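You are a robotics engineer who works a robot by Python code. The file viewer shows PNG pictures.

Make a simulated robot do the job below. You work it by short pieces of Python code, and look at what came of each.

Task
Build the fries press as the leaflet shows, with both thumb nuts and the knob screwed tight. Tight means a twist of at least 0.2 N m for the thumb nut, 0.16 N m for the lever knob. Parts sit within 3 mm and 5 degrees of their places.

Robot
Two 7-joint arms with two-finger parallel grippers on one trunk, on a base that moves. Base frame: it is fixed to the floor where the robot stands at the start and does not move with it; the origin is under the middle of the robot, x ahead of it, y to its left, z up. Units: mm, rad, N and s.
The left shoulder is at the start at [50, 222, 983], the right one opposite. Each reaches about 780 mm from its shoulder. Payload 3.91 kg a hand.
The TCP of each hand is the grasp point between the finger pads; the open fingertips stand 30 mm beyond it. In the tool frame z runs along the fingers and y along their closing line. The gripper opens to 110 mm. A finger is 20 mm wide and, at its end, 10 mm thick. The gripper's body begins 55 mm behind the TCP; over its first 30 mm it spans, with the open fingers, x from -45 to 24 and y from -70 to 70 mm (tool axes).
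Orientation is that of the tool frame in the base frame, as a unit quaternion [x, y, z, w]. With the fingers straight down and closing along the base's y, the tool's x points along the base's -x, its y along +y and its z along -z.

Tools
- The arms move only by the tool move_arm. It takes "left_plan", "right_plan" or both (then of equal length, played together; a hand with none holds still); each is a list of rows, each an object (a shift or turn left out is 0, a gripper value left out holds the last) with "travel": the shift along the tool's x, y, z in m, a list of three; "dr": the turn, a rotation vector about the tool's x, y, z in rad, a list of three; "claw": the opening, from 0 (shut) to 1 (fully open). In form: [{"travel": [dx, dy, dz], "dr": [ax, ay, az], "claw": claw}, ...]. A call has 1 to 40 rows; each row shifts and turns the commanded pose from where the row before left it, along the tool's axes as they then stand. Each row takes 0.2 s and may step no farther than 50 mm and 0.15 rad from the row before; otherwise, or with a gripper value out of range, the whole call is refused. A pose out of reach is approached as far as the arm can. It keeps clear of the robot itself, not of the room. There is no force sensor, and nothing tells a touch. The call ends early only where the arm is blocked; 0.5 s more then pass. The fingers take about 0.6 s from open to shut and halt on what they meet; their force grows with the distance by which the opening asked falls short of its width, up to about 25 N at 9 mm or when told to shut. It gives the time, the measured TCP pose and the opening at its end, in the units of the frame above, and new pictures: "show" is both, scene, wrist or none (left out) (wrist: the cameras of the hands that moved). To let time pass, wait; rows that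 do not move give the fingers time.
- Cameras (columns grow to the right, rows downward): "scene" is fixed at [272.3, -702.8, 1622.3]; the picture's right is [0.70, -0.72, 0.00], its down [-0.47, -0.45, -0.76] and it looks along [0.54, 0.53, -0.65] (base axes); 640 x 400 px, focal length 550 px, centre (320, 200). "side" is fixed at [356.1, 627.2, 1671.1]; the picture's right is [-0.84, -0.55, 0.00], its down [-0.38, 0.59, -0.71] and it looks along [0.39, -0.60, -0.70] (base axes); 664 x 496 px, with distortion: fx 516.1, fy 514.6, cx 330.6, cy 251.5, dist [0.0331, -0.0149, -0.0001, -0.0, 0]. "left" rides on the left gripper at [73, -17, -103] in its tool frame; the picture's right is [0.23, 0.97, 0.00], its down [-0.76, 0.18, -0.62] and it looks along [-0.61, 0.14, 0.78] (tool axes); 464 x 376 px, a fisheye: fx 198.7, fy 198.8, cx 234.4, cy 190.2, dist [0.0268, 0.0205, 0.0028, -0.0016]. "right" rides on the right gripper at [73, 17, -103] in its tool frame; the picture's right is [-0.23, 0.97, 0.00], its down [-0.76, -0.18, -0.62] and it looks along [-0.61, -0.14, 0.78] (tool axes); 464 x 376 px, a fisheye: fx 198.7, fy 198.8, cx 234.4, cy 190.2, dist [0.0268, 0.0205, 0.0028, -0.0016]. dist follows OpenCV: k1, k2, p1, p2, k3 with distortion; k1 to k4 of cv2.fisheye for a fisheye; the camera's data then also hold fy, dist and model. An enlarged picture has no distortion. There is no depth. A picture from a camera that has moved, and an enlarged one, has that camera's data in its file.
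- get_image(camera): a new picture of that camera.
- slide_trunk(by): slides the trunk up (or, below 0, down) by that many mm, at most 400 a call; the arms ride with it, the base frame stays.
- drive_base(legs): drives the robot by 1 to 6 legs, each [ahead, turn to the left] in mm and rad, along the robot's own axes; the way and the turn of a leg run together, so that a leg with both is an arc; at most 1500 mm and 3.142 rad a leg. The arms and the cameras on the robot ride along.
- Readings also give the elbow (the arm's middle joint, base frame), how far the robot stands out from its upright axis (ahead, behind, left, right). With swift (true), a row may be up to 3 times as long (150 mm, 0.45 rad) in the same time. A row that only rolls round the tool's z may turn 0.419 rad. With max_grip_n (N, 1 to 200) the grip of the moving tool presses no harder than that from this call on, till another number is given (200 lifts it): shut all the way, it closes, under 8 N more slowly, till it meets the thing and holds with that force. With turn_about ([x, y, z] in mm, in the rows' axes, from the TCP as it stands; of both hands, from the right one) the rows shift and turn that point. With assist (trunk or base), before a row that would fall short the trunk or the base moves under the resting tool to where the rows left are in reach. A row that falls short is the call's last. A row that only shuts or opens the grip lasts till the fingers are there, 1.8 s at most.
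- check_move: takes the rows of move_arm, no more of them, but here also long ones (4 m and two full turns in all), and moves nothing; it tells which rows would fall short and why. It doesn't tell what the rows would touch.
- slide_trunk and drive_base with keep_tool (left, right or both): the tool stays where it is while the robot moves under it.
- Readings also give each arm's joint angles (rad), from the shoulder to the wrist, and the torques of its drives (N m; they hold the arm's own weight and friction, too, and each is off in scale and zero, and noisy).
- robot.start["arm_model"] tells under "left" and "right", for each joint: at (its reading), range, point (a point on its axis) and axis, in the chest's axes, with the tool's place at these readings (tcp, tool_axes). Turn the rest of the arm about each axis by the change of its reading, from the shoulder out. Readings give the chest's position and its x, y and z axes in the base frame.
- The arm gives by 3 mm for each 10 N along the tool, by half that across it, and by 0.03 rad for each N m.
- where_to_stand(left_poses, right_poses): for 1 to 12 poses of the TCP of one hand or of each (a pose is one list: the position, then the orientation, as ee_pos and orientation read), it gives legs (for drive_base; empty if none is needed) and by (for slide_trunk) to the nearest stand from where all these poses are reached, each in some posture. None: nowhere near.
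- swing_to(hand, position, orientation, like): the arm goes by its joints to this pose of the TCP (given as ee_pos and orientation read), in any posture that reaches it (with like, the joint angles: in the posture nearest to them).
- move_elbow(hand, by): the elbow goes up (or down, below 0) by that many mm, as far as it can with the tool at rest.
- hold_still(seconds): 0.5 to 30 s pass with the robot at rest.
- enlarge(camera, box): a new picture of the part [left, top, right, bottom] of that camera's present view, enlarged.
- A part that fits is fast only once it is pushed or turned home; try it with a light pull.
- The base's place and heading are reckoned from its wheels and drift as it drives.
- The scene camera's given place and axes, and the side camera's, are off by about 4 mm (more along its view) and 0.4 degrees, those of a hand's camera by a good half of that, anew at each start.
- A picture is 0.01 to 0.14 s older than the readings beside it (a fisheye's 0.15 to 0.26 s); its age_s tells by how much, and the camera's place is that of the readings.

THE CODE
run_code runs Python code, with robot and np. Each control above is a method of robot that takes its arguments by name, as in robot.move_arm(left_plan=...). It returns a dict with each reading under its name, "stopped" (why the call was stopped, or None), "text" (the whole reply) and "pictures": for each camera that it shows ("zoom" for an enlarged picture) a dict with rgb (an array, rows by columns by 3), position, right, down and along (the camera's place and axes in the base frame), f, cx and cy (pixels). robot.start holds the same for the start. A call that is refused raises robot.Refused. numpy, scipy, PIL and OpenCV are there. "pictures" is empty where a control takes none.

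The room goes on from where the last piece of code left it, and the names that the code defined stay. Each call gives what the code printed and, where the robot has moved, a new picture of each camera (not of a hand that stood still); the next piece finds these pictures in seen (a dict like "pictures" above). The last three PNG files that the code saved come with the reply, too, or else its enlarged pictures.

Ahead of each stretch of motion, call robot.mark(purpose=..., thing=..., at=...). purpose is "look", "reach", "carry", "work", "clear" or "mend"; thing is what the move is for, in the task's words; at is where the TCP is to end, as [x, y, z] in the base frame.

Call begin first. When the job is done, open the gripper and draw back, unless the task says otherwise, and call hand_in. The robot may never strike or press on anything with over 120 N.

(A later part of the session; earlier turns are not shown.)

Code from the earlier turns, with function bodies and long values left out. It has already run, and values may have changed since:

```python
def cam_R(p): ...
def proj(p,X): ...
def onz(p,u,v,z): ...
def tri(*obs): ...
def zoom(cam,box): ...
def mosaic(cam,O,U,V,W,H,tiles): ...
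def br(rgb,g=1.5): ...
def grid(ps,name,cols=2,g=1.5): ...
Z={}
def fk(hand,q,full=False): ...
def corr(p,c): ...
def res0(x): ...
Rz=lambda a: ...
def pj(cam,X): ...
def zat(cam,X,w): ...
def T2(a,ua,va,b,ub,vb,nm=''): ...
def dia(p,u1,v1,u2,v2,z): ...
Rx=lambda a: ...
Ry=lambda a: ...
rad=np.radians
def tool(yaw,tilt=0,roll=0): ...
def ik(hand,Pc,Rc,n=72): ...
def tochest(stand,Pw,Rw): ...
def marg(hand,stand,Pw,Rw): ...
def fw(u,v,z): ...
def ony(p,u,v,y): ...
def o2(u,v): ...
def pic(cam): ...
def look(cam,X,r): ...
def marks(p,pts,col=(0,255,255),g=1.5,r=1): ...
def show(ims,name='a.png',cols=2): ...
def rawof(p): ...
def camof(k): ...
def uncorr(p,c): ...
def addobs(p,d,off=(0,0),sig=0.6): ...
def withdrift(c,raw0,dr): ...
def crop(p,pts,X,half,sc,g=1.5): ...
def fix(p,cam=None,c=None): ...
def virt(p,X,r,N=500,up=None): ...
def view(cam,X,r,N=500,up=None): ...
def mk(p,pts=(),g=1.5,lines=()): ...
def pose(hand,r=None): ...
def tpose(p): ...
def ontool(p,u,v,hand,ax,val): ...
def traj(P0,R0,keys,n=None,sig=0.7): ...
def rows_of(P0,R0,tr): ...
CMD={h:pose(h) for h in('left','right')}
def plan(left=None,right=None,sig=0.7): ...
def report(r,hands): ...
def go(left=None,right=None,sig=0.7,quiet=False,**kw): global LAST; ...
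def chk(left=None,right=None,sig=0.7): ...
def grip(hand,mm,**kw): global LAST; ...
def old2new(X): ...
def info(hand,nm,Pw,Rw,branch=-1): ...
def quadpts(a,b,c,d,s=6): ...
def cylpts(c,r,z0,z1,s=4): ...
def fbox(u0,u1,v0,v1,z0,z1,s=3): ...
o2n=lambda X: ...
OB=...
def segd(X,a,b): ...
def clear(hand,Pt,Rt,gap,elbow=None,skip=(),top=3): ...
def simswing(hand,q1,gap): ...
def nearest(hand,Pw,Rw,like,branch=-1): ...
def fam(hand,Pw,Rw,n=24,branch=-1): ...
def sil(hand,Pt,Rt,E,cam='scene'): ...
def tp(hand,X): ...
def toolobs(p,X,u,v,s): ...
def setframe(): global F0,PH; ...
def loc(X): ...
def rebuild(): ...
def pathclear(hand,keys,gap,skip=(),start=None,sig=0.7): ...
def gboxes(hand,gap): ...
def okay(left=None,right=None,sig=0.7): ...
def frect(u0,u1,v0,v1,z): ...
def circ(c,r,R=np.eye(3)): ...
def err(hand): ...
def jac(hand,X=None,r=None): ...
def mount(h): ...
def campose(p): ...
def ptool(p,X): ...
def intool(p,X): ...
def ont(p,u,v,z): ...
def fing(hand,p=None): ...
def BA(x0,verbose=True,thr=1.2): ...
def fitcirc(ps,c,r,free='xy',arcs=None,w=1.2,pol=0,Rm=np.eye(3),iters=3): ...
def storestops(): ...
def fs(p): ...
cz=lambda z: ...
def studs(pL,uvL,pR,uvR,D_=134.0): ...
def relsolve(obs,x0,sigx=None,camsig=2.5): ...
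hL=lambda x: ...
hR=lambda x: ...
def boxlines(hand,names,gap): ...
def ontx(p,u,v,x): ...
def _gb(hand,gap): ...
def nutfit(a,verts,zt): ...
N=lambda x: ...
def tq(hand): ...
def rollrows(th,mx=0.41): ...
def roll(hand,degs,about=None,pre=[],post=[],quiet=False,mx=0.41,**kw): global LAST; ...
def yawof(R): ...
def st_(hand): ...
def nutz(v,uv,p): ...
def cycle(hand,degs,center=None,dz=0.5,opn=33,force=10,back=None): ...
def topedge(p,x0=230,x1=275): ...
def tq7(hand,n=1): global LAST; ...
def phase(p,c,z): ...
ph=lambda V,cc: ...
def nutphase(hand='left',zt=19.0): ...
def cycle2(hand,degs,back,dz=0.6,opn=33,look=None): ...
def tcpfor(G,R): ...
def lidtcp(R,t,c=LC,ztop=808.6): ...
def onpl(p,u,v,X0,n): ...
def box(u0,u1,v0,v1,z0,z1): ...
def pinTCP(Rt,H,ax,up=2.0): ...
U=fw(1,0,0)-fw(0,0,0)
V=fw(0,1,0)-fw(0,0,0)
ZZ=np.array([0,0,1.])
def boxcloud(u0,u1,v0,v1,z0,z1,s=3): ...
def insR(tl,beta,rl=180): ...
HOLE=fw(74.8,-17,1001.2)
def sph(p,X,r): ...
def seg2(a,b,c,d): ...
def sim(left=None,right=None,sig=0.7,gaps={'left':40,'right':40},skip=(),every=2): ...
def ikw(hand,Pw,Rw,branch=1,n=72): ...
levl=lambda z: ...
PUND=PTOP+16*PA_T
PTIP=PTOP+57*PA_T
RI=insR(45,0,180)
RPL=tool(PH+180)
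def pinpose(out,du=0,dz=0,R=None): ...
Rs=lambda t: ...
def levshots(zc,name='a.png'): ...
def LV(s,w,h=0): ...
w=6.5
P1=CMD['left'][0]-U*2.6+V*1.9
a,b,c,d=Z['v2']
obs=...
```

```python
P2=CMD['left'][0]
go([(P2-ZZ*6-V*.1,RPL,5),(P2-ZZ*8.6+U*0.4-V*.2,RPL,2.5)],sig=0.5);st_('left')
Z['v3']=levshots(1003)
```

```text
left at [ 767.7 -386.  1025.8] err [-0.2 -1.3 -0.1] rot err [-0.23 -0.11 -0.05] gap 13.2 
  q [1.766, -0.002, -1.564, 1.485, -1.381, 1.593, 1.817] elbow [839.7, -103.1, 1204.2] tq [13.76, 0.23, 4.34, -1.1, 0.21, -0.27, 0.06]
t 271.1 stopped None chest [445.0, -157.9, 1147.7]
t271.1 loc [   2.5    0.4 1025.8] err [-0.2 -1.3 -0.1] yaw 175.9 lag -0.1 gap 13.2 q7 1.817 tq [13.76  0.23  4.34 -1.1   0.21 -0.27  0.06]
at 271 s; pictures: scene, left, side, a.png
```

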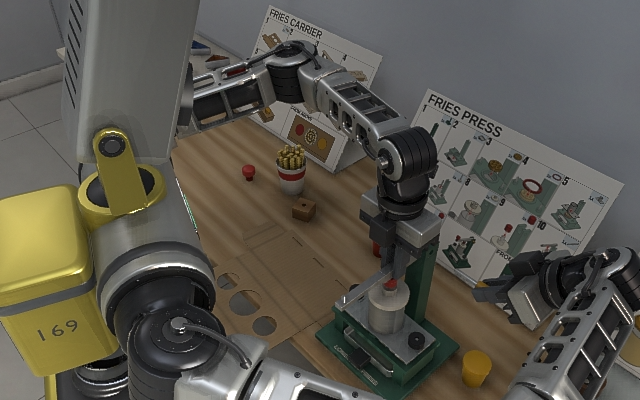

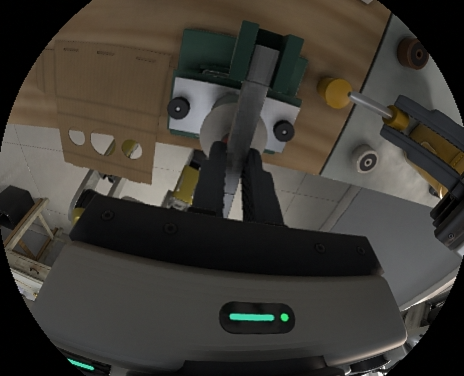

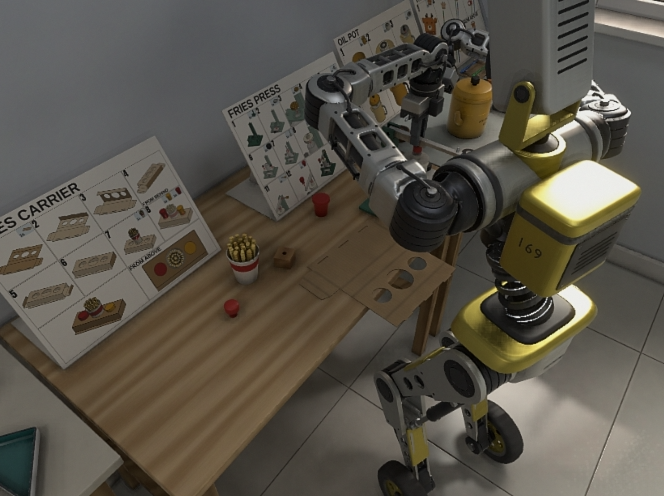

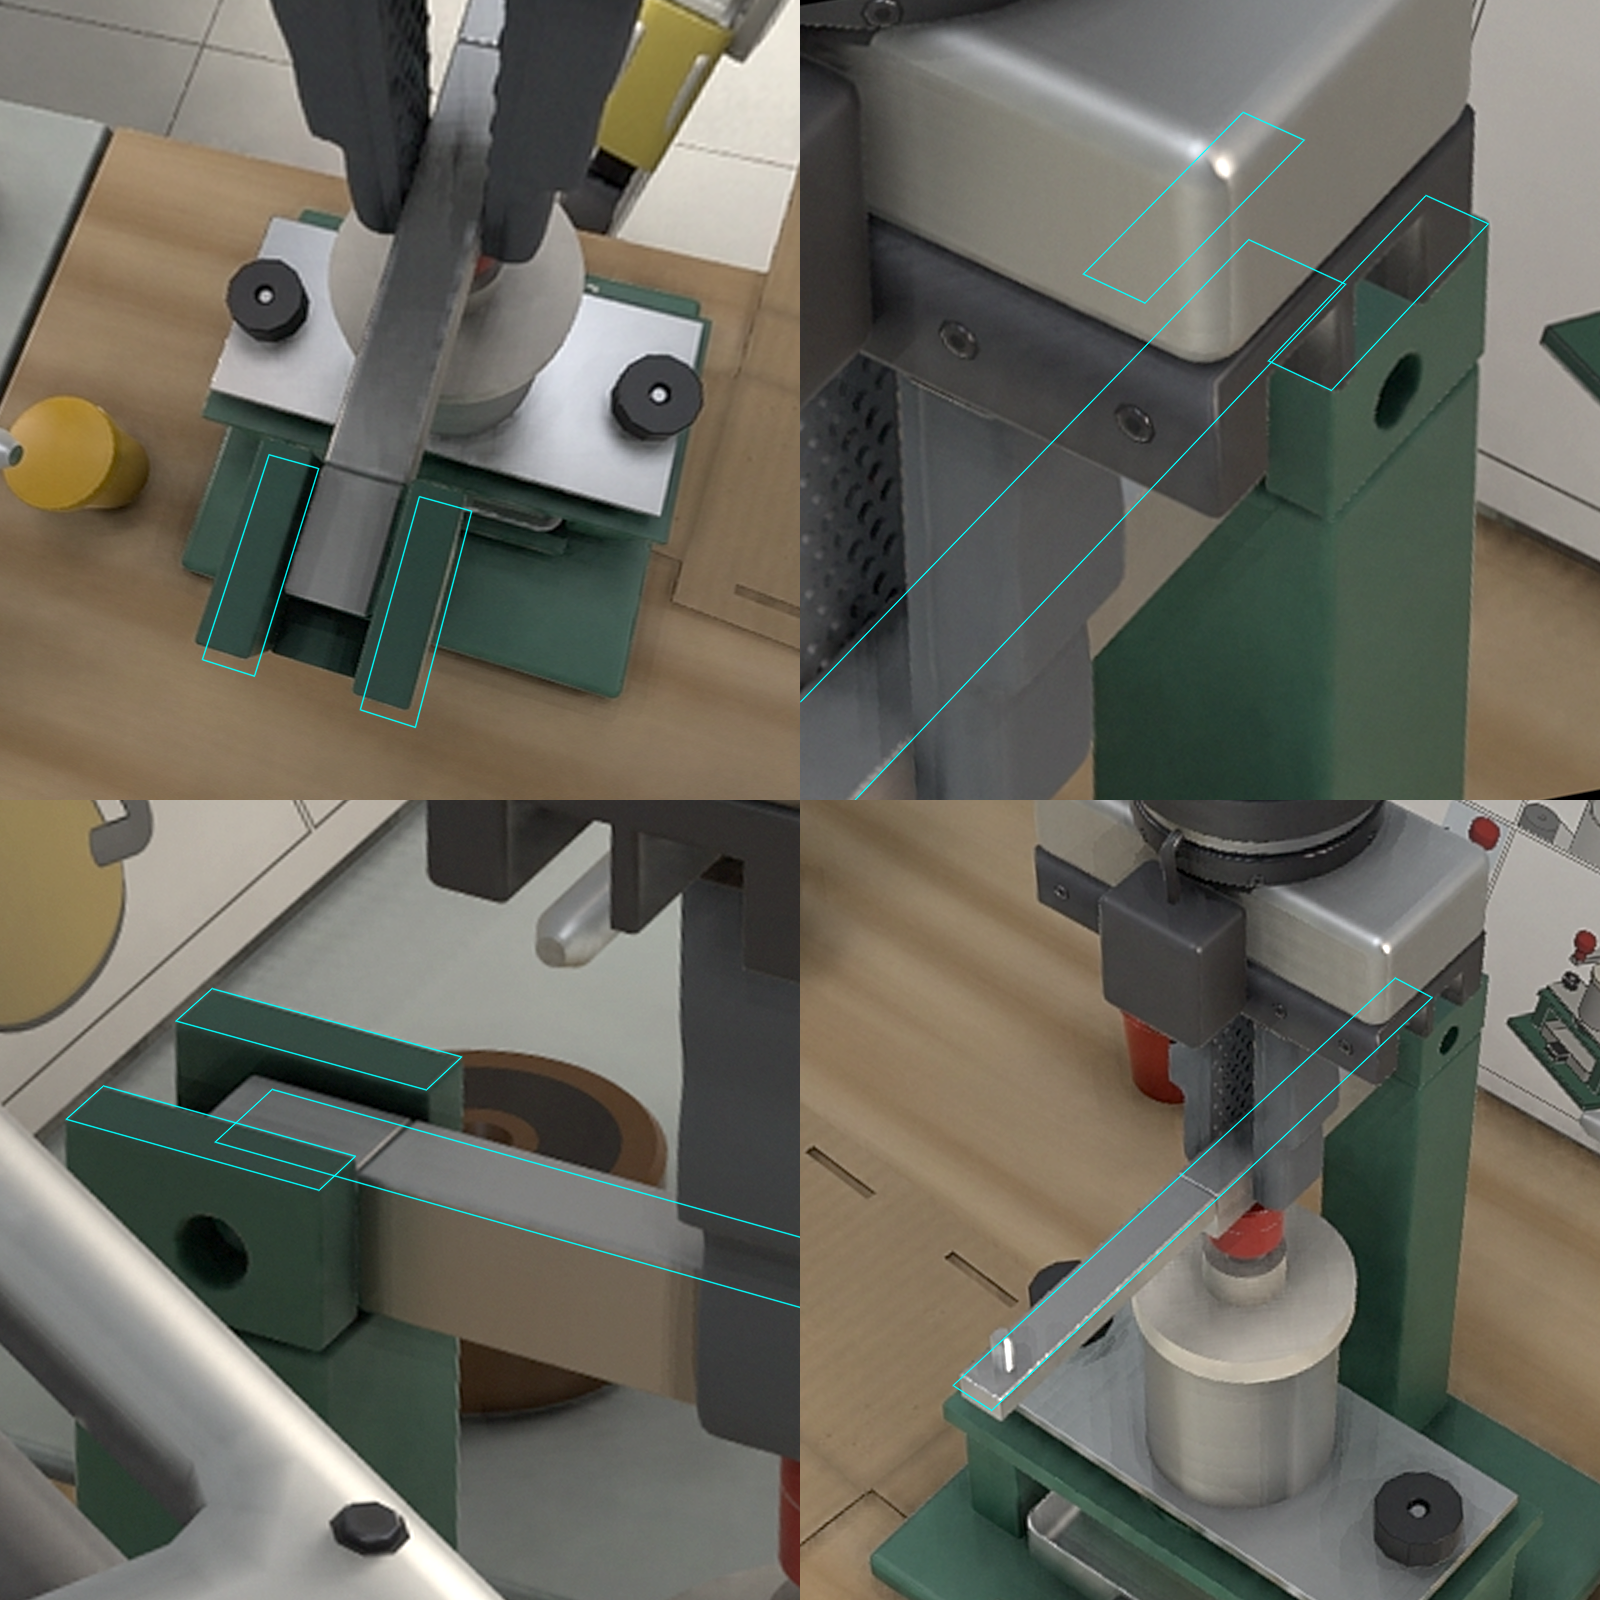

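```python
a,b,c,d=Z['v3']
obs=[(a,285,594,LV(0,-w),.5),(a,365,617,LV(0,w),.5),(a,324,463,LV(21,-w),.5),(a,404,486,LV(21,w),.5),
(a,353,692,(93.6,8.3,1012.8),.5),(a,408,709,(93.6,16.7,1012.8),.5),(a,195,641,(93.6,-16.7,1012.8),.5),(a,248,658,(93.6,-8.3,1012.8),.5),
(c,253,276,LV(0,-w),.4),(c,360,374,LV(21,w),.4),(c,414,321,LV(21,-w),.4),
(c,320,390,(61.2,16.7,1012.8),.4),(c,356,356,(61.2,8.3,1012.8),.4),(c,177,221,(93.6,-8.3,1012.8),.4),(c,67,319,(93.6,16.7,1012.8),.4),
(d,160,574,LV(194,w),.6),(d,200,597,LV(194,-w),.6),(d,418,396,LV(104.2,-w),.5),
(b,468,361,(61.2,-8.3,1012.8),.4),(b,532,390,(61.2,-16.7,1012.8),.4),(b,687,223,(93.6,-16.7,1012.8),.4)]
x=relsolve(obs,np.array([82.3,0,0,1010,0.]),[5,5,1,3,1])
def upv(cam,X,r,N=800): return view(cam,X,r,N,up=ZZ)
e=upv('right',fw(45,-17,1001),70);f=view('left',fw(75,-70,1001),70,800,up=U);g=upv('right',fw(0,0,992),30);h=view('scene',fw(75,-70,1001),60,800)
Z['v4']=(e,f,g,h)
pl=[tp('right',[PUND,PTIP])]
show([mk(e,lines=[circ(HOLE,4.8,np.stack([U,ZZ,V],1))],g=2),mk(f,lines=pl),mk(g,g=2),mk(h,lines=pl)],'a.png',2)
```

```text
x [  83.06    0.     -0.04 1009.76   -0.3 ] +- [0.29 0.34 0.27 0.53 0.37] res [0.3, 0.2, 0.2, 0.4, 0.1, 0.1, 0.3, 0.2, 0.2, 0.2, 0.0, 0.1, 0.1, 0.1, 0.1, 0.5, 0.2, 0.5, 0.1, 0.0, 0.2] shifts [('left', [2.2, 1.4, -0.6]), ('scene', [-0.1, -0.0, 0.1]), ('side', [0.3, -0.0, -0.0])]
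at 271 s; pictures: a.png
```

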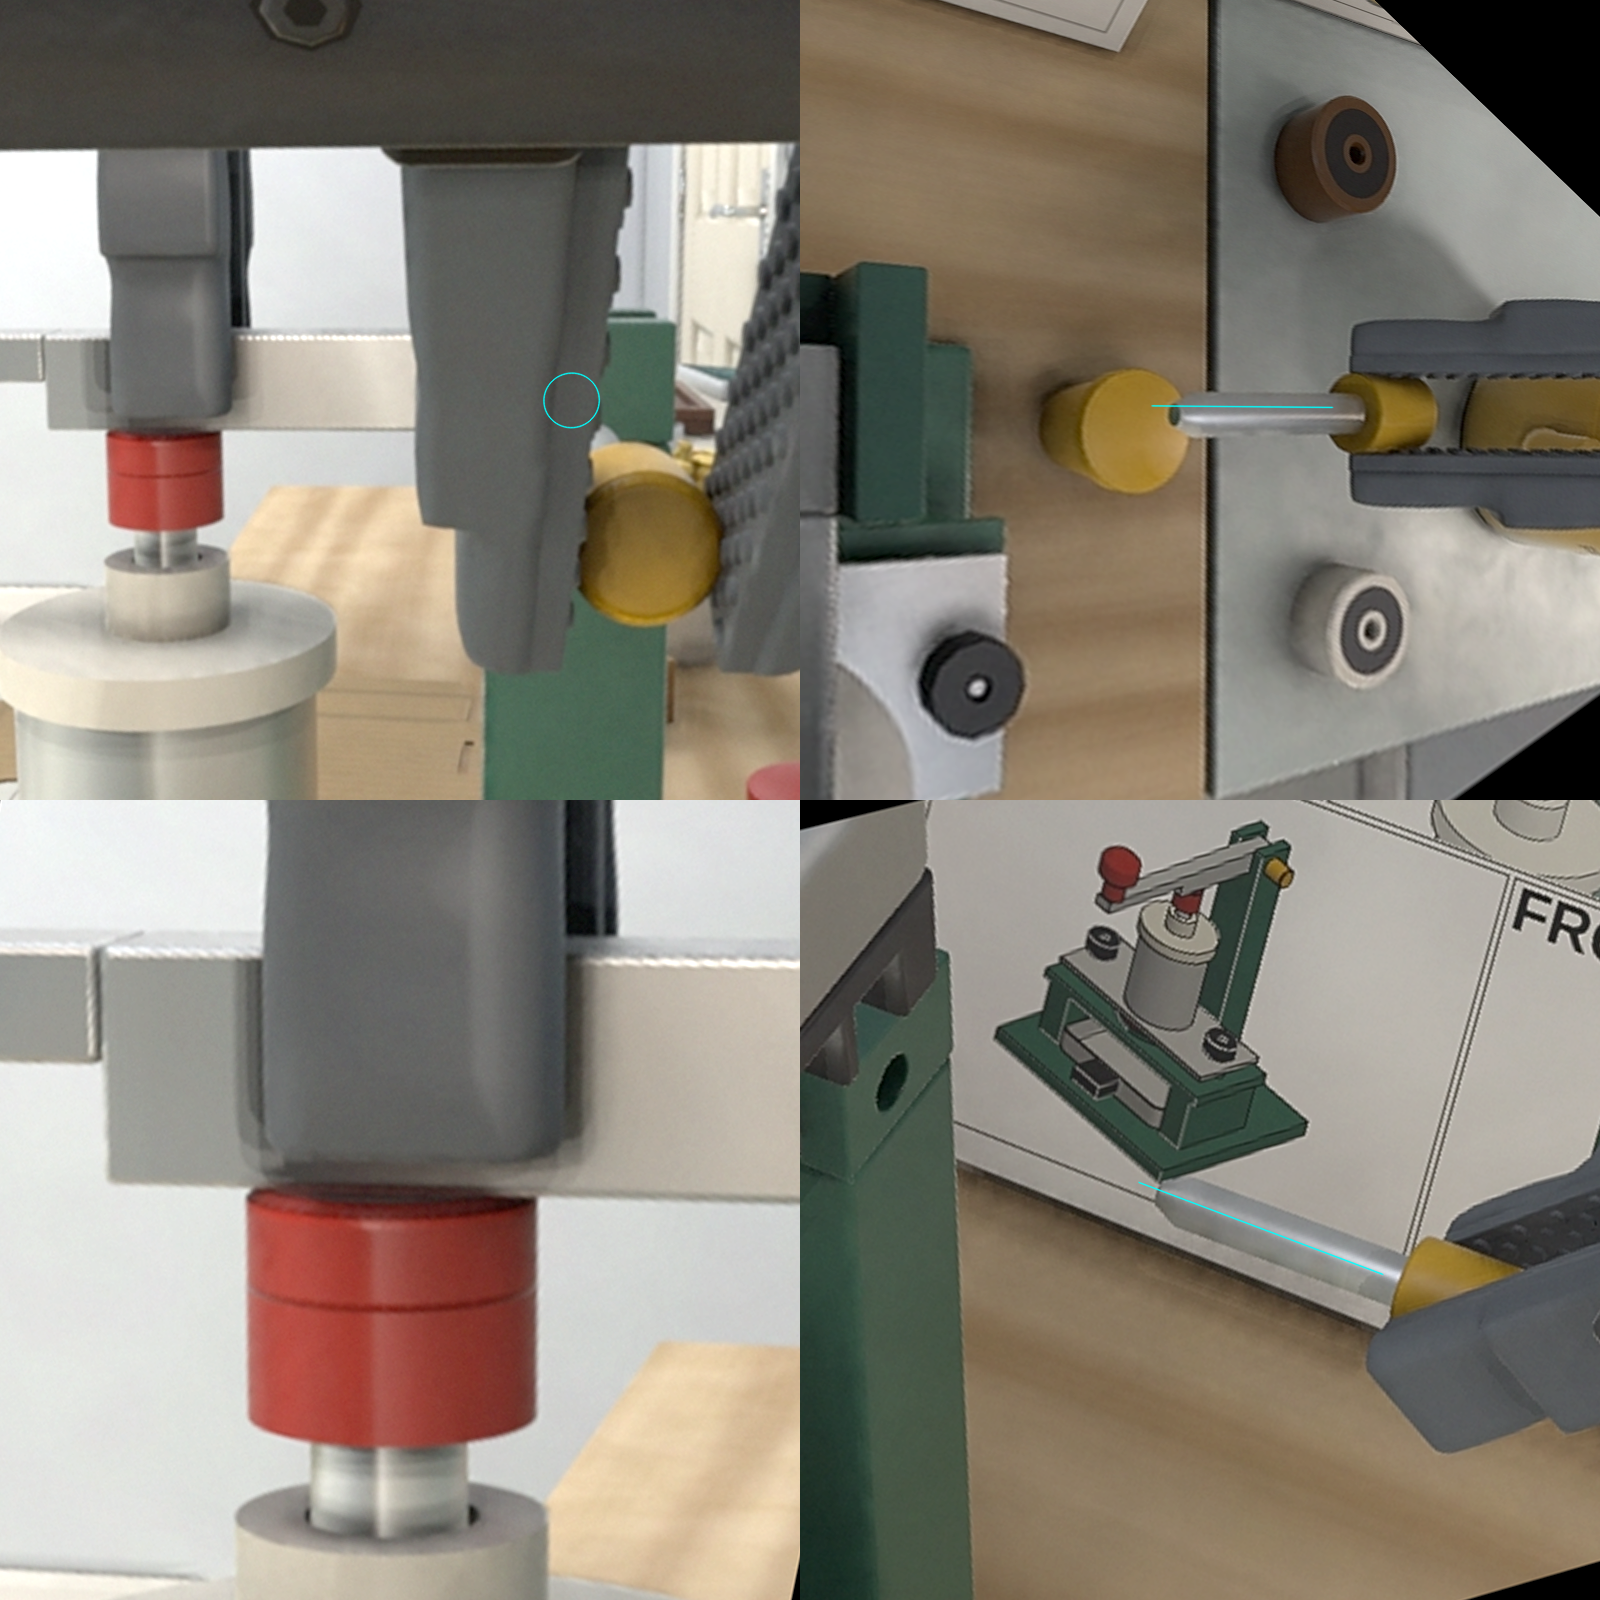

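```python
f=view('left',fw(75,-80,1001),36,900,up=U);h=view('scene',fw(75,-80,1001),32,900);s_=view('side',fw(75,-80,1001),32,900)
Z['v5']=(f,h,s_)
show([mk(f),mk(h),mk(s_)],'a.png',2)
```

```text
at 271 s; pictures: a.png
```

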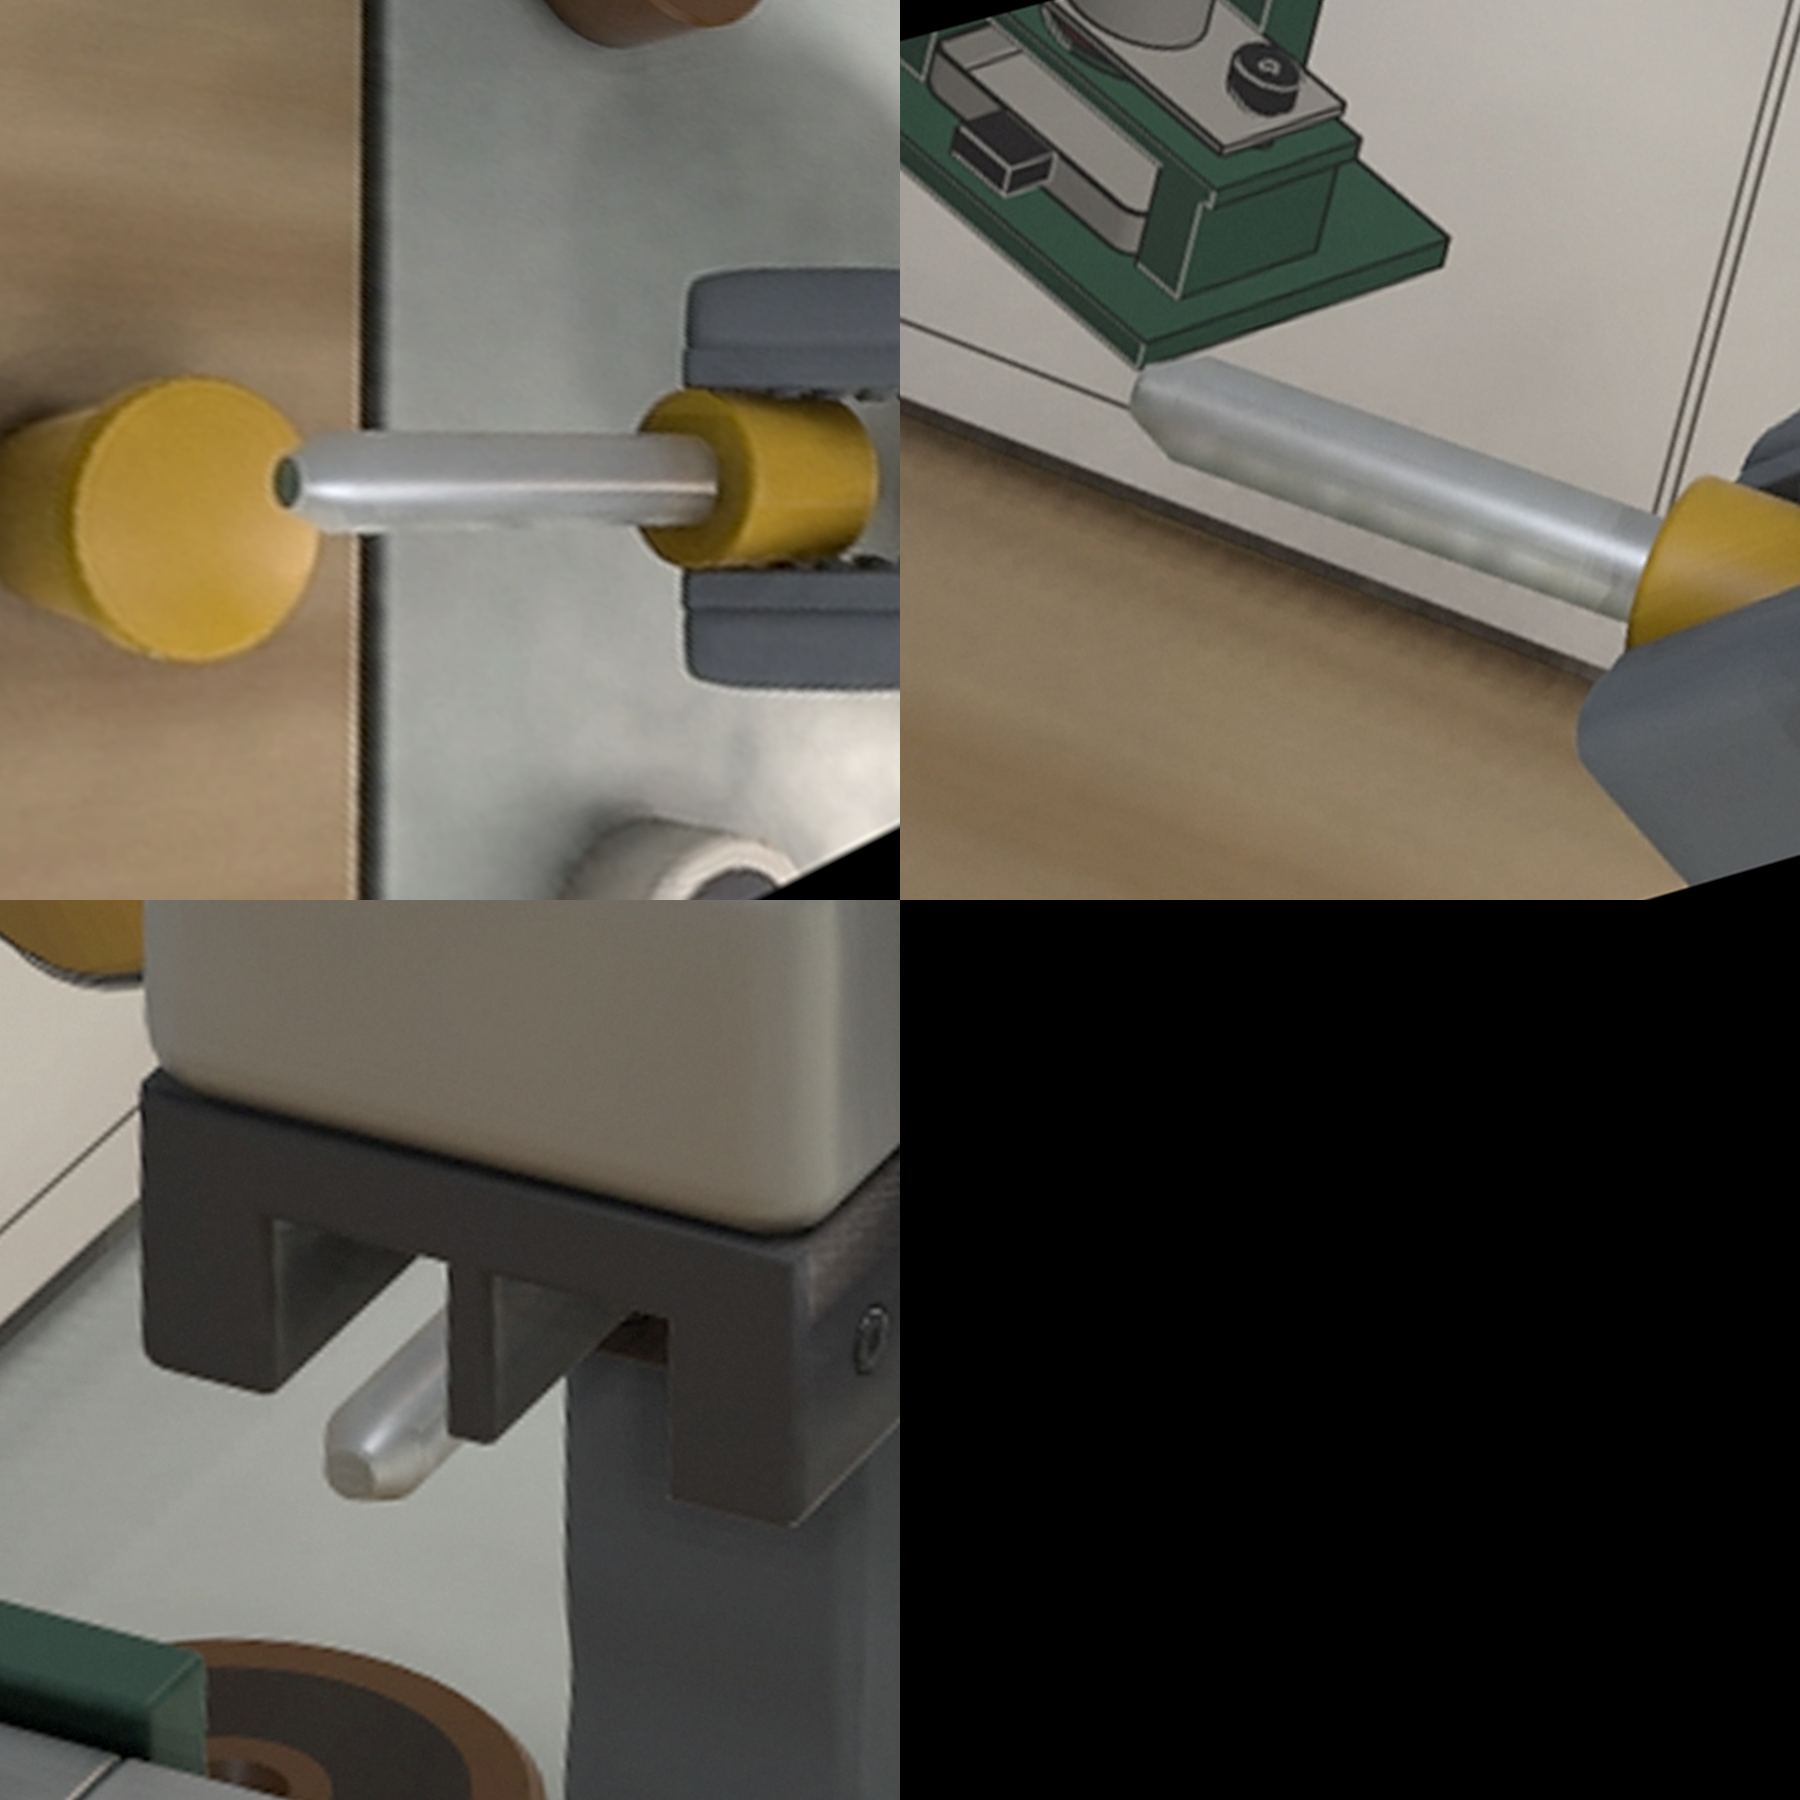

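```python
f,h,s_=Z['v5'];a,b,c,d=Z['v3']
def PN(k=None,s=0):
    "x=(tip u,v,z, yaw deg, pitch deg, nuisance lengths...)"
    return lambda x:(lambda t:(x[0]+t*np.tan(rad(x[3])),x[1]-t,x[2]+t*np.tan(rad(x[4]))))(s if k is None else x[5+k])
forkobs=[(a,353,692,(93.6,8.3,1012.8),.4),(a,408,709,(93.6,16.7,1012.8),.4),(a,195,641,(93.6,-16.7,1012.8),.4),(a,248,658,(93.6,-8.3,1012.8),.4),
(c,320,390,(61.2,16.7,1012.8),.4),(c,356,356,(61.2,8.3,1012.8),.4),(c,177,221,(93.6,-8.3,1012.8),.4),(c,67,319,(93.6,16.7,1012.8),.4),
(b,468,361,(61.2,-8.3,1012.8),.4),(b,532,390,(61.2,-16.7,1012.8),.4),(b,687,223,(93.6,-16.7,1012.8),.4)]
obs=[(f,287,484,PN(),.3),(f,693,480,PN(0),.3),(h,246,391,PN(),.4),(h,292,409,PN(1),.2),(h,746,570,PN(2),.2),(s_,352,573,PN(),.3)]+forkobs
x=relsolve(obs,np.array([75,-61,1001,0,0,41,4,38.]),[5,5,5,5,5,3,3,5])
print('model tip',loc(CMD['right'][0]+RI@PTIP),'und',loc(CMD['right'][0]+RI@PUND))
# room between the two hands with the pin home
def cloud(hand,Pt,Rt,gap,s=4):
    out=[]
    for lo,hi in _gb(hand,gap).values():
        out.append(np.stack(np.meshgrid(*[np.linspace(l,h_,max(2,int((h_-l)/s)+1)) for l,h_ in zip(lo,hi)]),-1).reshape(-1,3))
    return Pt+np.concatenate(out)@Rt.T
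OB['lefthand']=cloud('left',*CMD['left'],24);print(clear('right',pinpose(0),RI,15,top=4));del OB['lefthand']
print(okay(None,[(pinpose(-1),RI,15)]))
```

```text
x [ 74.55 -63.62 999.57   0.41   0.37  42.14   3.84  39.78] +- [0.27 0.36 0.37 0.52 0.81 0.8  0.42 0.45] res [0.1, 0.0, 0.2, 0.0, 0.0, 0.1, 0.1, 0.1, 0.1, 0.1, 0.1, 0.1, 0.0, 0.1, 0.1, 0.1, 0.2] shifts [('left', [2.3, 1.4, -0.6]), ('scene', [-0.0, 0.1, -0.1]), ('side', [0.2, 0.1, 0.1])]
model tip [  74.8  -61.  1001.2] und [  74.8 -102.  1001.2]
[(-3.4, 'post', 'pin0'), (17.9, 'lefthand', 'body'), (46.1, 'lidon', 'f+'), (50.4, 'capon', 'f+')]
8 rows: every row is in reach
True
at 271 s; pictures: scene, side
```

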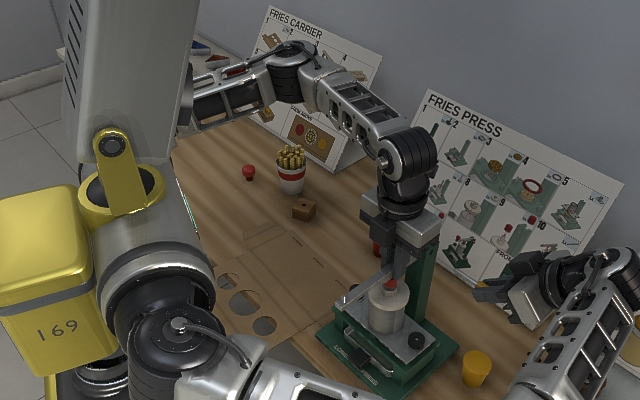

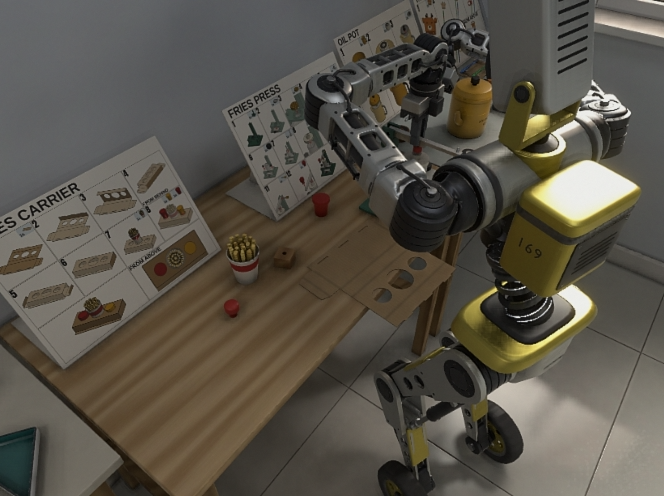

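```python
go([(CMD['left'][0]+U*0.9-ZZ*0.4,RPL,2)],sig=0.3,quiet=True);st_('left')
robot.mark(purpose='carry',thing='pin',at=[float(x) for x in pinpose(-3.5,0.35,1.4)])
Q0=CMD['right'][0]+U*0.35+ZZ*1.4
go([(CMD['left'][0],RPL,2,22)],[(Q0+V*10,RI,10),(Q0+V*43.3,RI,16)],sig=0.6);st_('right')
def pinshots(name='a.png',r=36):
    f=view('left',fw(75,-15,1003),r+12,900,up=U);h=view('scene',fw(75,-25,1001),r,900);s_=view('side',fw(75,0,1001),r,900);e=view('right',fw(75,-20,1001),25,900,up=ZZ)
    show([mk(f),mk(h),mk(s_),mk(e,g=2)],name,2);return f,h,s_,e
Z['v6']=pinshots()
```

```text
t271.6 loc [   3.5    1.4 1027.4] err [-0.  -0.3  1.9] yaw 176.0 lag 0.1 gap 13.2 q7 1.813 tq [12.92  0.27  4.14 -1.39 -0.15 -0.44 -0.02]
left at [ 769.9 -386.1 1024.2] err [ 1.1 -1.3 -1.3] rot err [-0.12 -0.11  0.06] gap 22.3 
  q [1.763, -0.002, -1.566, 1.477, -1.382, 1.593, 1.81] elbow [838.8, -104.0, 1202.0] tq [14.55, 0.98, 4.85, -1.28, 0.06, -0.15, 0.1]
right at [ 832.5 -479.3 1014.7] err [-1.4  0.7 -1.5] rot err [-0.01 -0.36  0.07] gap 14.6 
  q [1.363, 0.757, -1.232, 1.382, -1.004, 1.503, 1.862] elbow [539.4, -646.6, 1107.6] tq [13.65, 0.7, 4.91, 1.01, 0.62, -0.07, 0.05]
t 273.1 stopped None chest [445.1, -158.0, 1147.6]
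t273.1 loc [  73.7  -88.1 1014.7] err [-1.4  0.7 -1.5] yaw 86.4 lag 0.3 gap 14.6 q7 1.862 tq [13.65  0.7   4.91  1.01  0.62 -0.07  0.05]
at 273 s; pictures: scene, right, left, side, a.png
```

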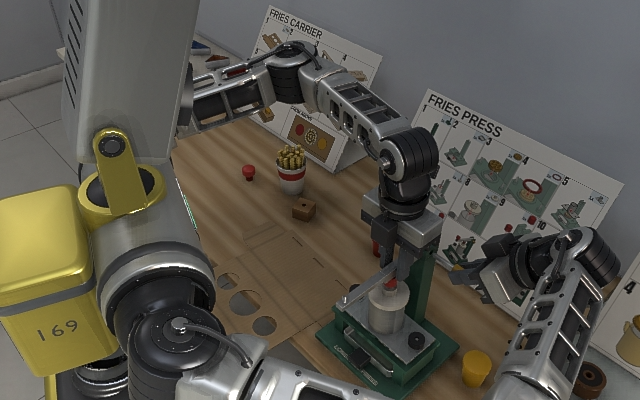

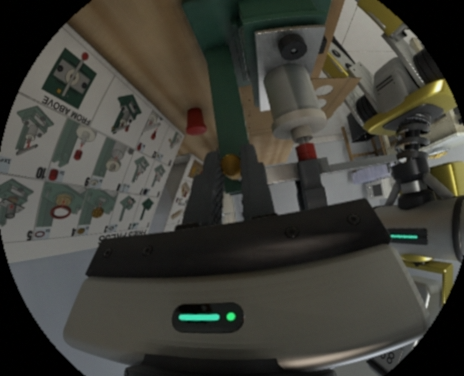

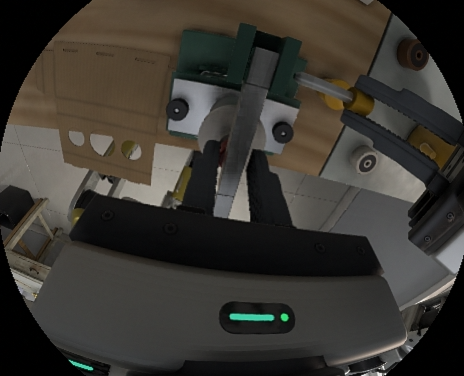

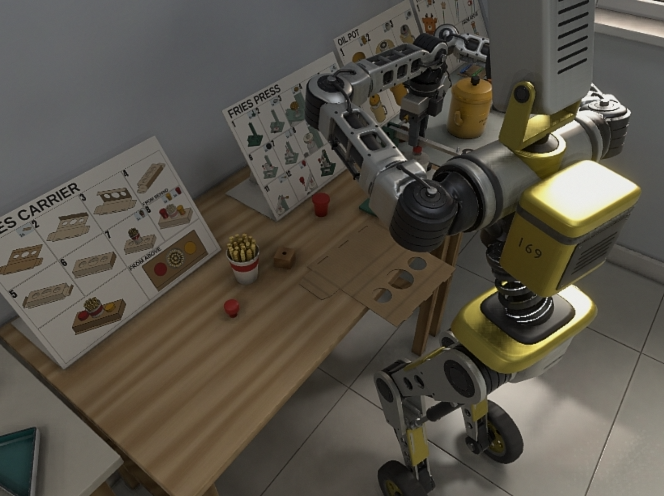

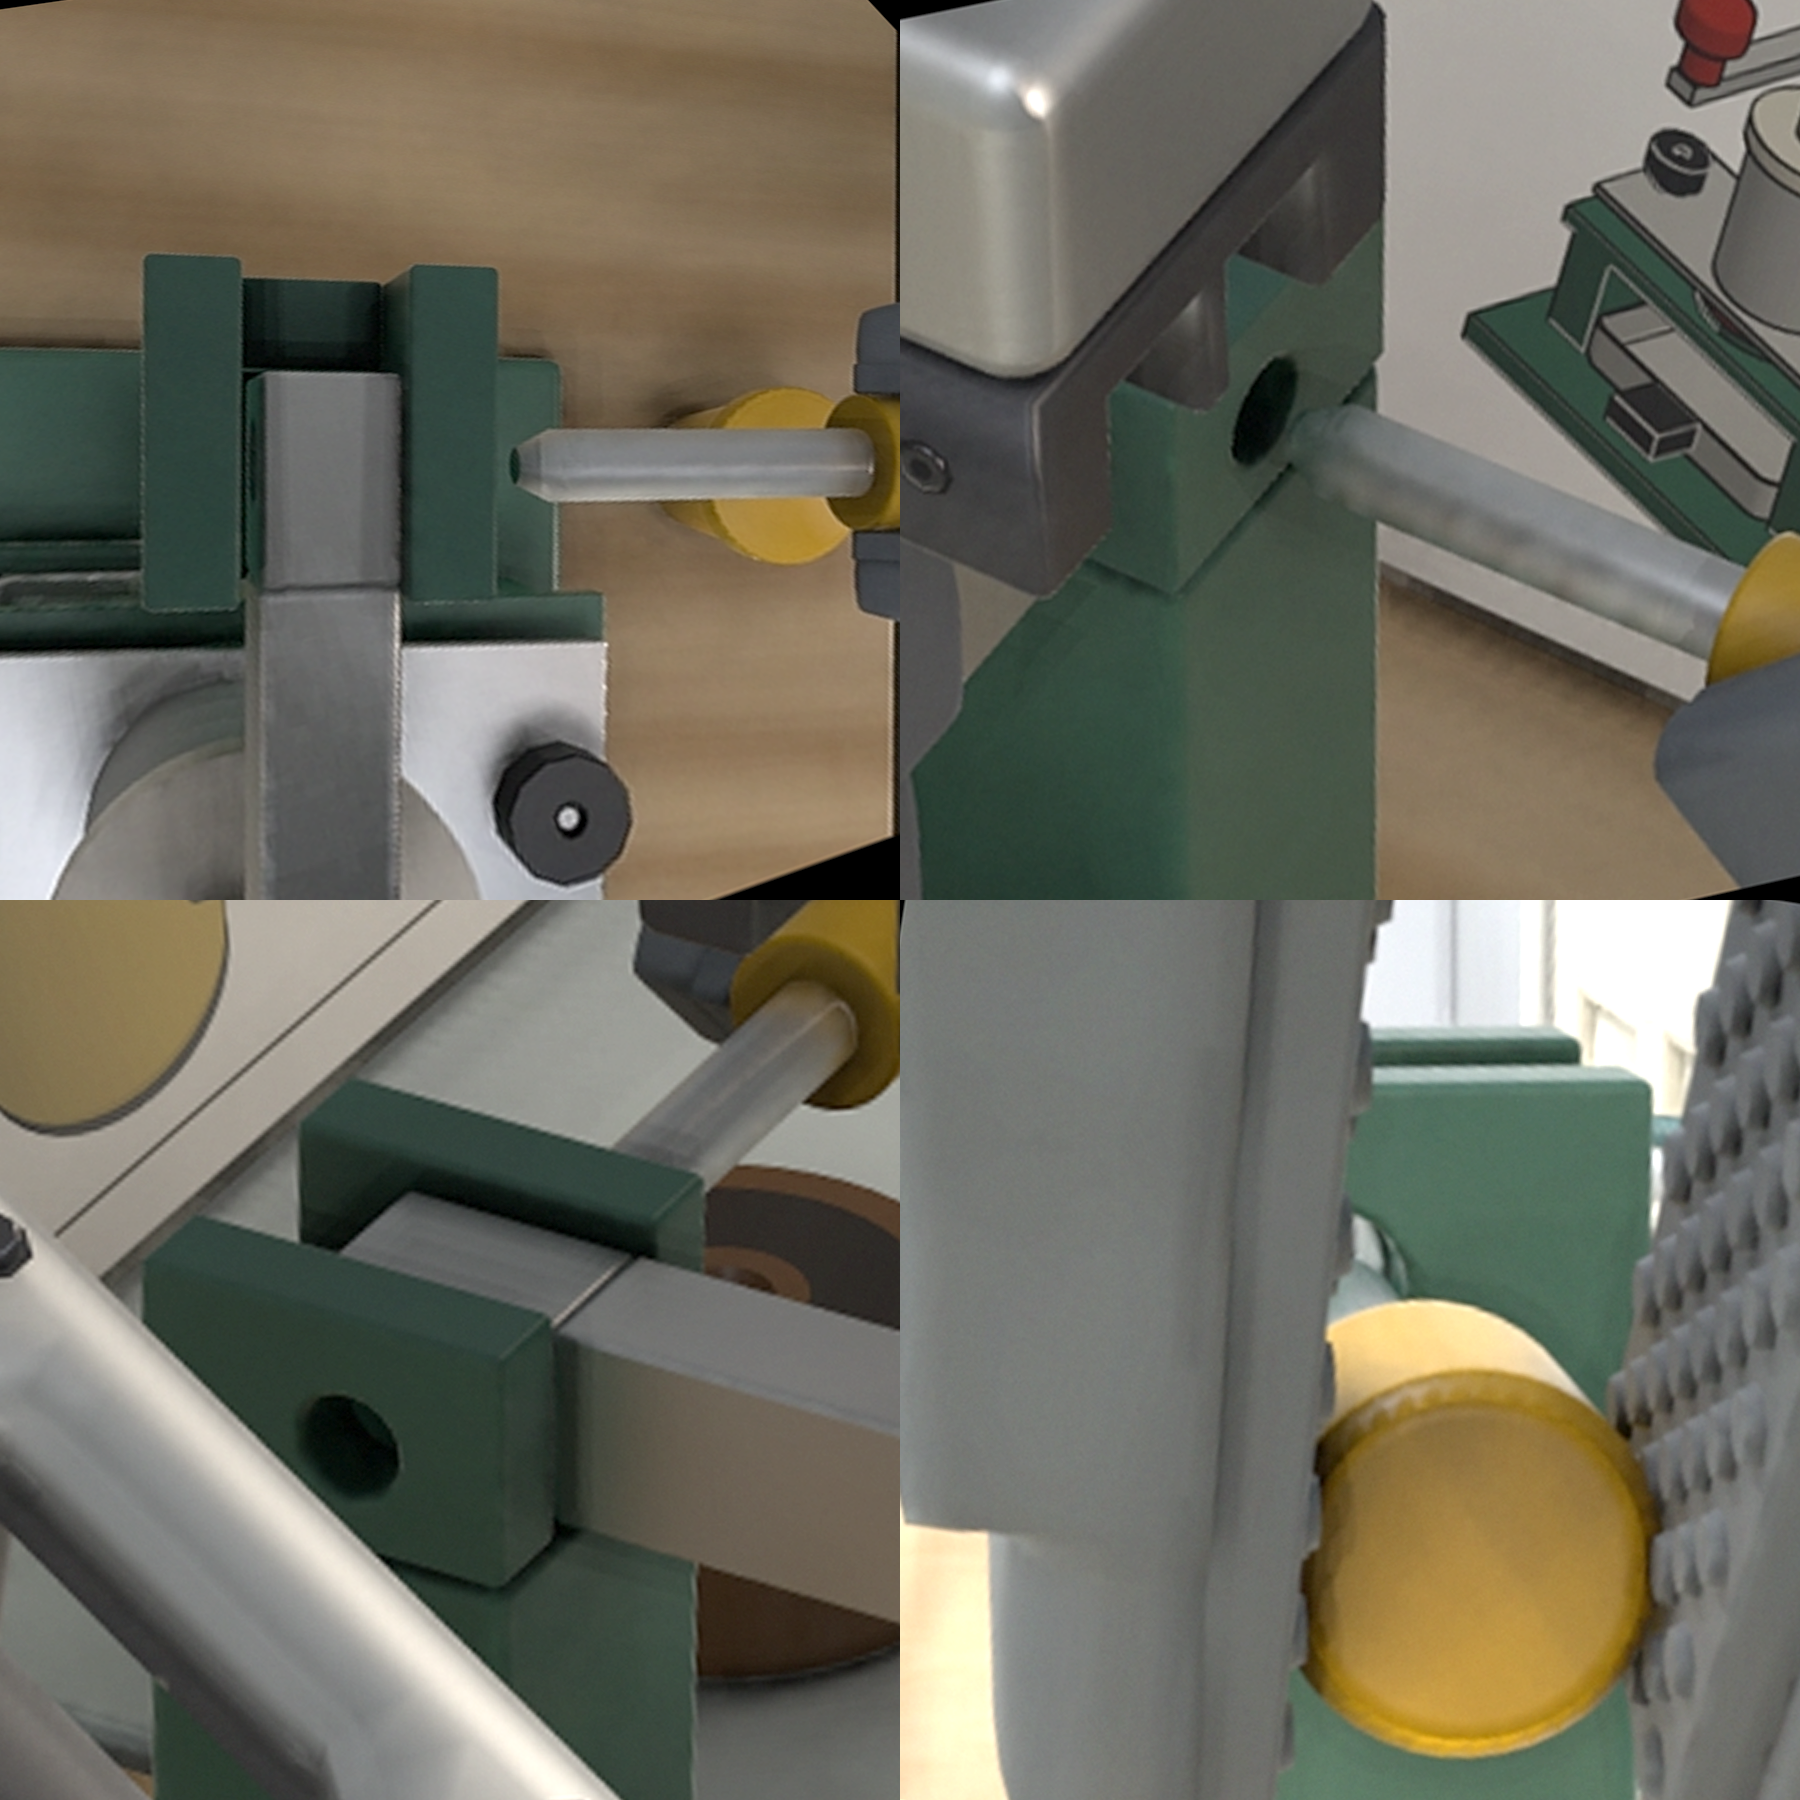

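```python
f,h,s_,e=Z['v6']
forkobs=[(f,145,255,(93.6,16.7,1012.8),.4),(f,242,258,(93.6,8.3,1012.8),.4),(f,414,265,(93.6,-8.3,1012.8),.4),(f,497,268,(93.6,-16.7,1012.8),.4),
(f,142,612,(61.0,16.7,1012.8),.4),(f,241,609,(61.0,8.3,1012.8),.4),(f,412,603,(61.0,-8.3,1012.8),.4),(f,497,600,(61.0,-16.7,1012.8),.4),
(s_,503,461,(61.2,16.7,1012.8),.4),(s_,551,418,(61.2,8.3,1012.8),.4),(s_,145,366,(93.6,16.7,1012.8),.4),(s_,301,228,(93.6,-8.3,1012.8),.4),(s_,702,277,(61.2,-16.7,1012.8),.4),
(h,276,410,(61.2,-16.7,1012.8),.4),(h,279,598,(61.2,-16.7,992.5),.4),(h,364,411,lambda x:(x[9],-16.9,x[10]),.2),(s_,348,547,lambda x:(x[9],16.9,x[10]),.2)]
obs=[(f,516,466,PN(),.3),(f,856,463,PN(0),.3),(s_,816,122,PN(0),.3),(s_,661,264,PN(1),.3),(h,827,612,PN(2),.2),(h,462,463,PN(3),.3)]+forkobs
x=relsolve(obs,np.array([75,-20,1001,0.4,0.4,42.1,10,39,6,75,1001]),[5,5,5,.5,.8,.8,8,8,8,2,2])
for uv in((266,372),(398,375),(266,591),(398,587)): print(loc(onz(f,*uv,1009.8))-loc(onz(f,242,258,1012.8))+[93.6,8.3,1012.8])
Rv=np.stack([U,ZZ,V],1)
def cyl(x,t): return circ(fw(*PN(s=t)(x)),4,Rv)
show([mk(h,lines=[cyl(x,4),cyl(x,20),cyl(x,38),circ(fw(x[9],-16.9,x[10]),4.7,Rv)]),mk(e,g=2,lines=[cyl(x,4),circ(fw(x[9],-16.9,x[10]),4.7,Rv),circ(fw(*PN(s=58)(x)),8,Rv)])],'a.png',2)
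```

```text
x [  74.25  -21.79 1001.1     0.6     0.04   41.02   13.     37.75    4.44   74.62 1001.63] +- [0.27 0.38 0.49 0.35 0.58 0.45 0.68 0.56 0.62 0.26 0.29] res [0.2, 0.5, 0.6, 0.2, 0.1, 0.2, 0.1, 0.3, 0.1, 0.3, 0.4, 0.3, 0.4, 0.4, 0.6, 0.2, 0.3, 0.3, 0.3, 0.3, 0.5, 0.1, 0.1] shifts [('left', [0.9, 0.2, -2.3]), ('scene', [-0.0, 0.4, -0.0]), ('side', [-0.5, 0.8, 1.2])]
[  83.1    5.8 1009.8]
[  83.    -7.3 1009.8]
[  61.8    5.8 1009.8]
[  61.9   -7.3 1009.8]
at 273 s; pictures: a.png
```

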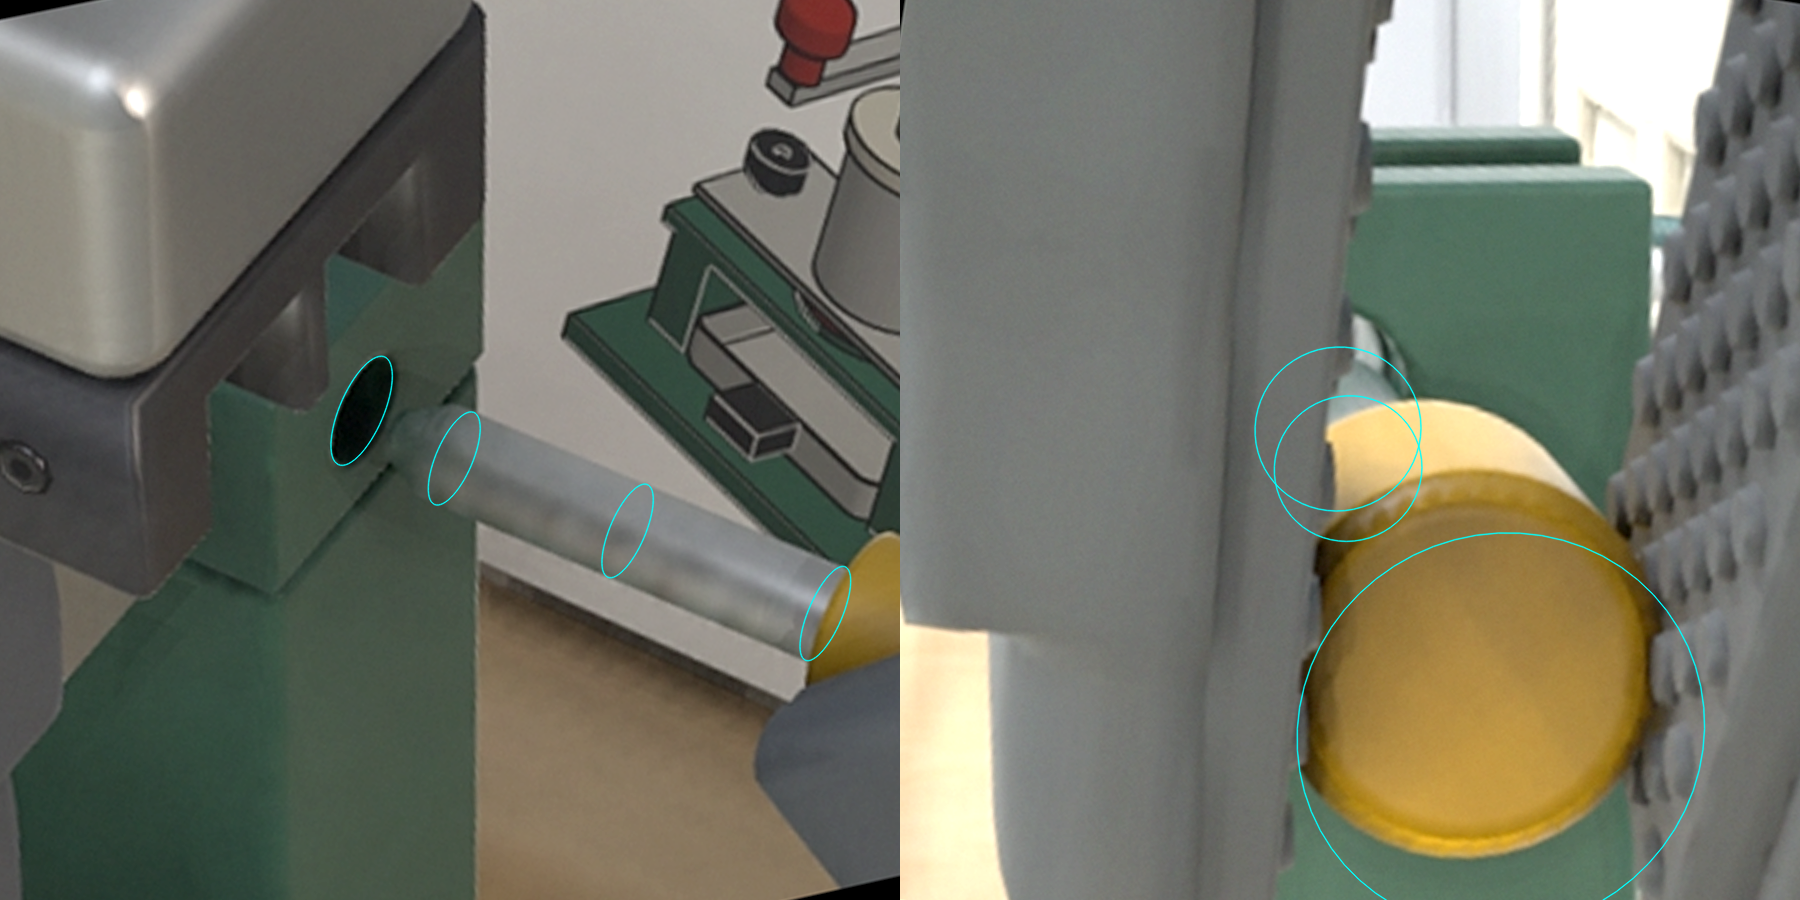

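```python
Q1=CMD['right'][0]+U*0.3+ZZ*0.4
robot.mark(purpose='work',thing='pin',at=[float(x) for x in Q1+V*47])
go(None,[(Q1+V*2,RI,3),(Q1+V*21,RI,4.5)],sig=0.5,quiet=True);st_('right')
Z['v7']=pinshots()
```

```text
t274.9 loc [  74.3  -67.5 1016.9] err [-1.2  0.3  0.3] yaw 86.5 lag 0.4 gap 14.6 q7 1.911 tq [13.33  0.71  5.06  1.1   0.62 -0.14  0.06]
at 275 s; pictures: scene, right, side, a.png
```

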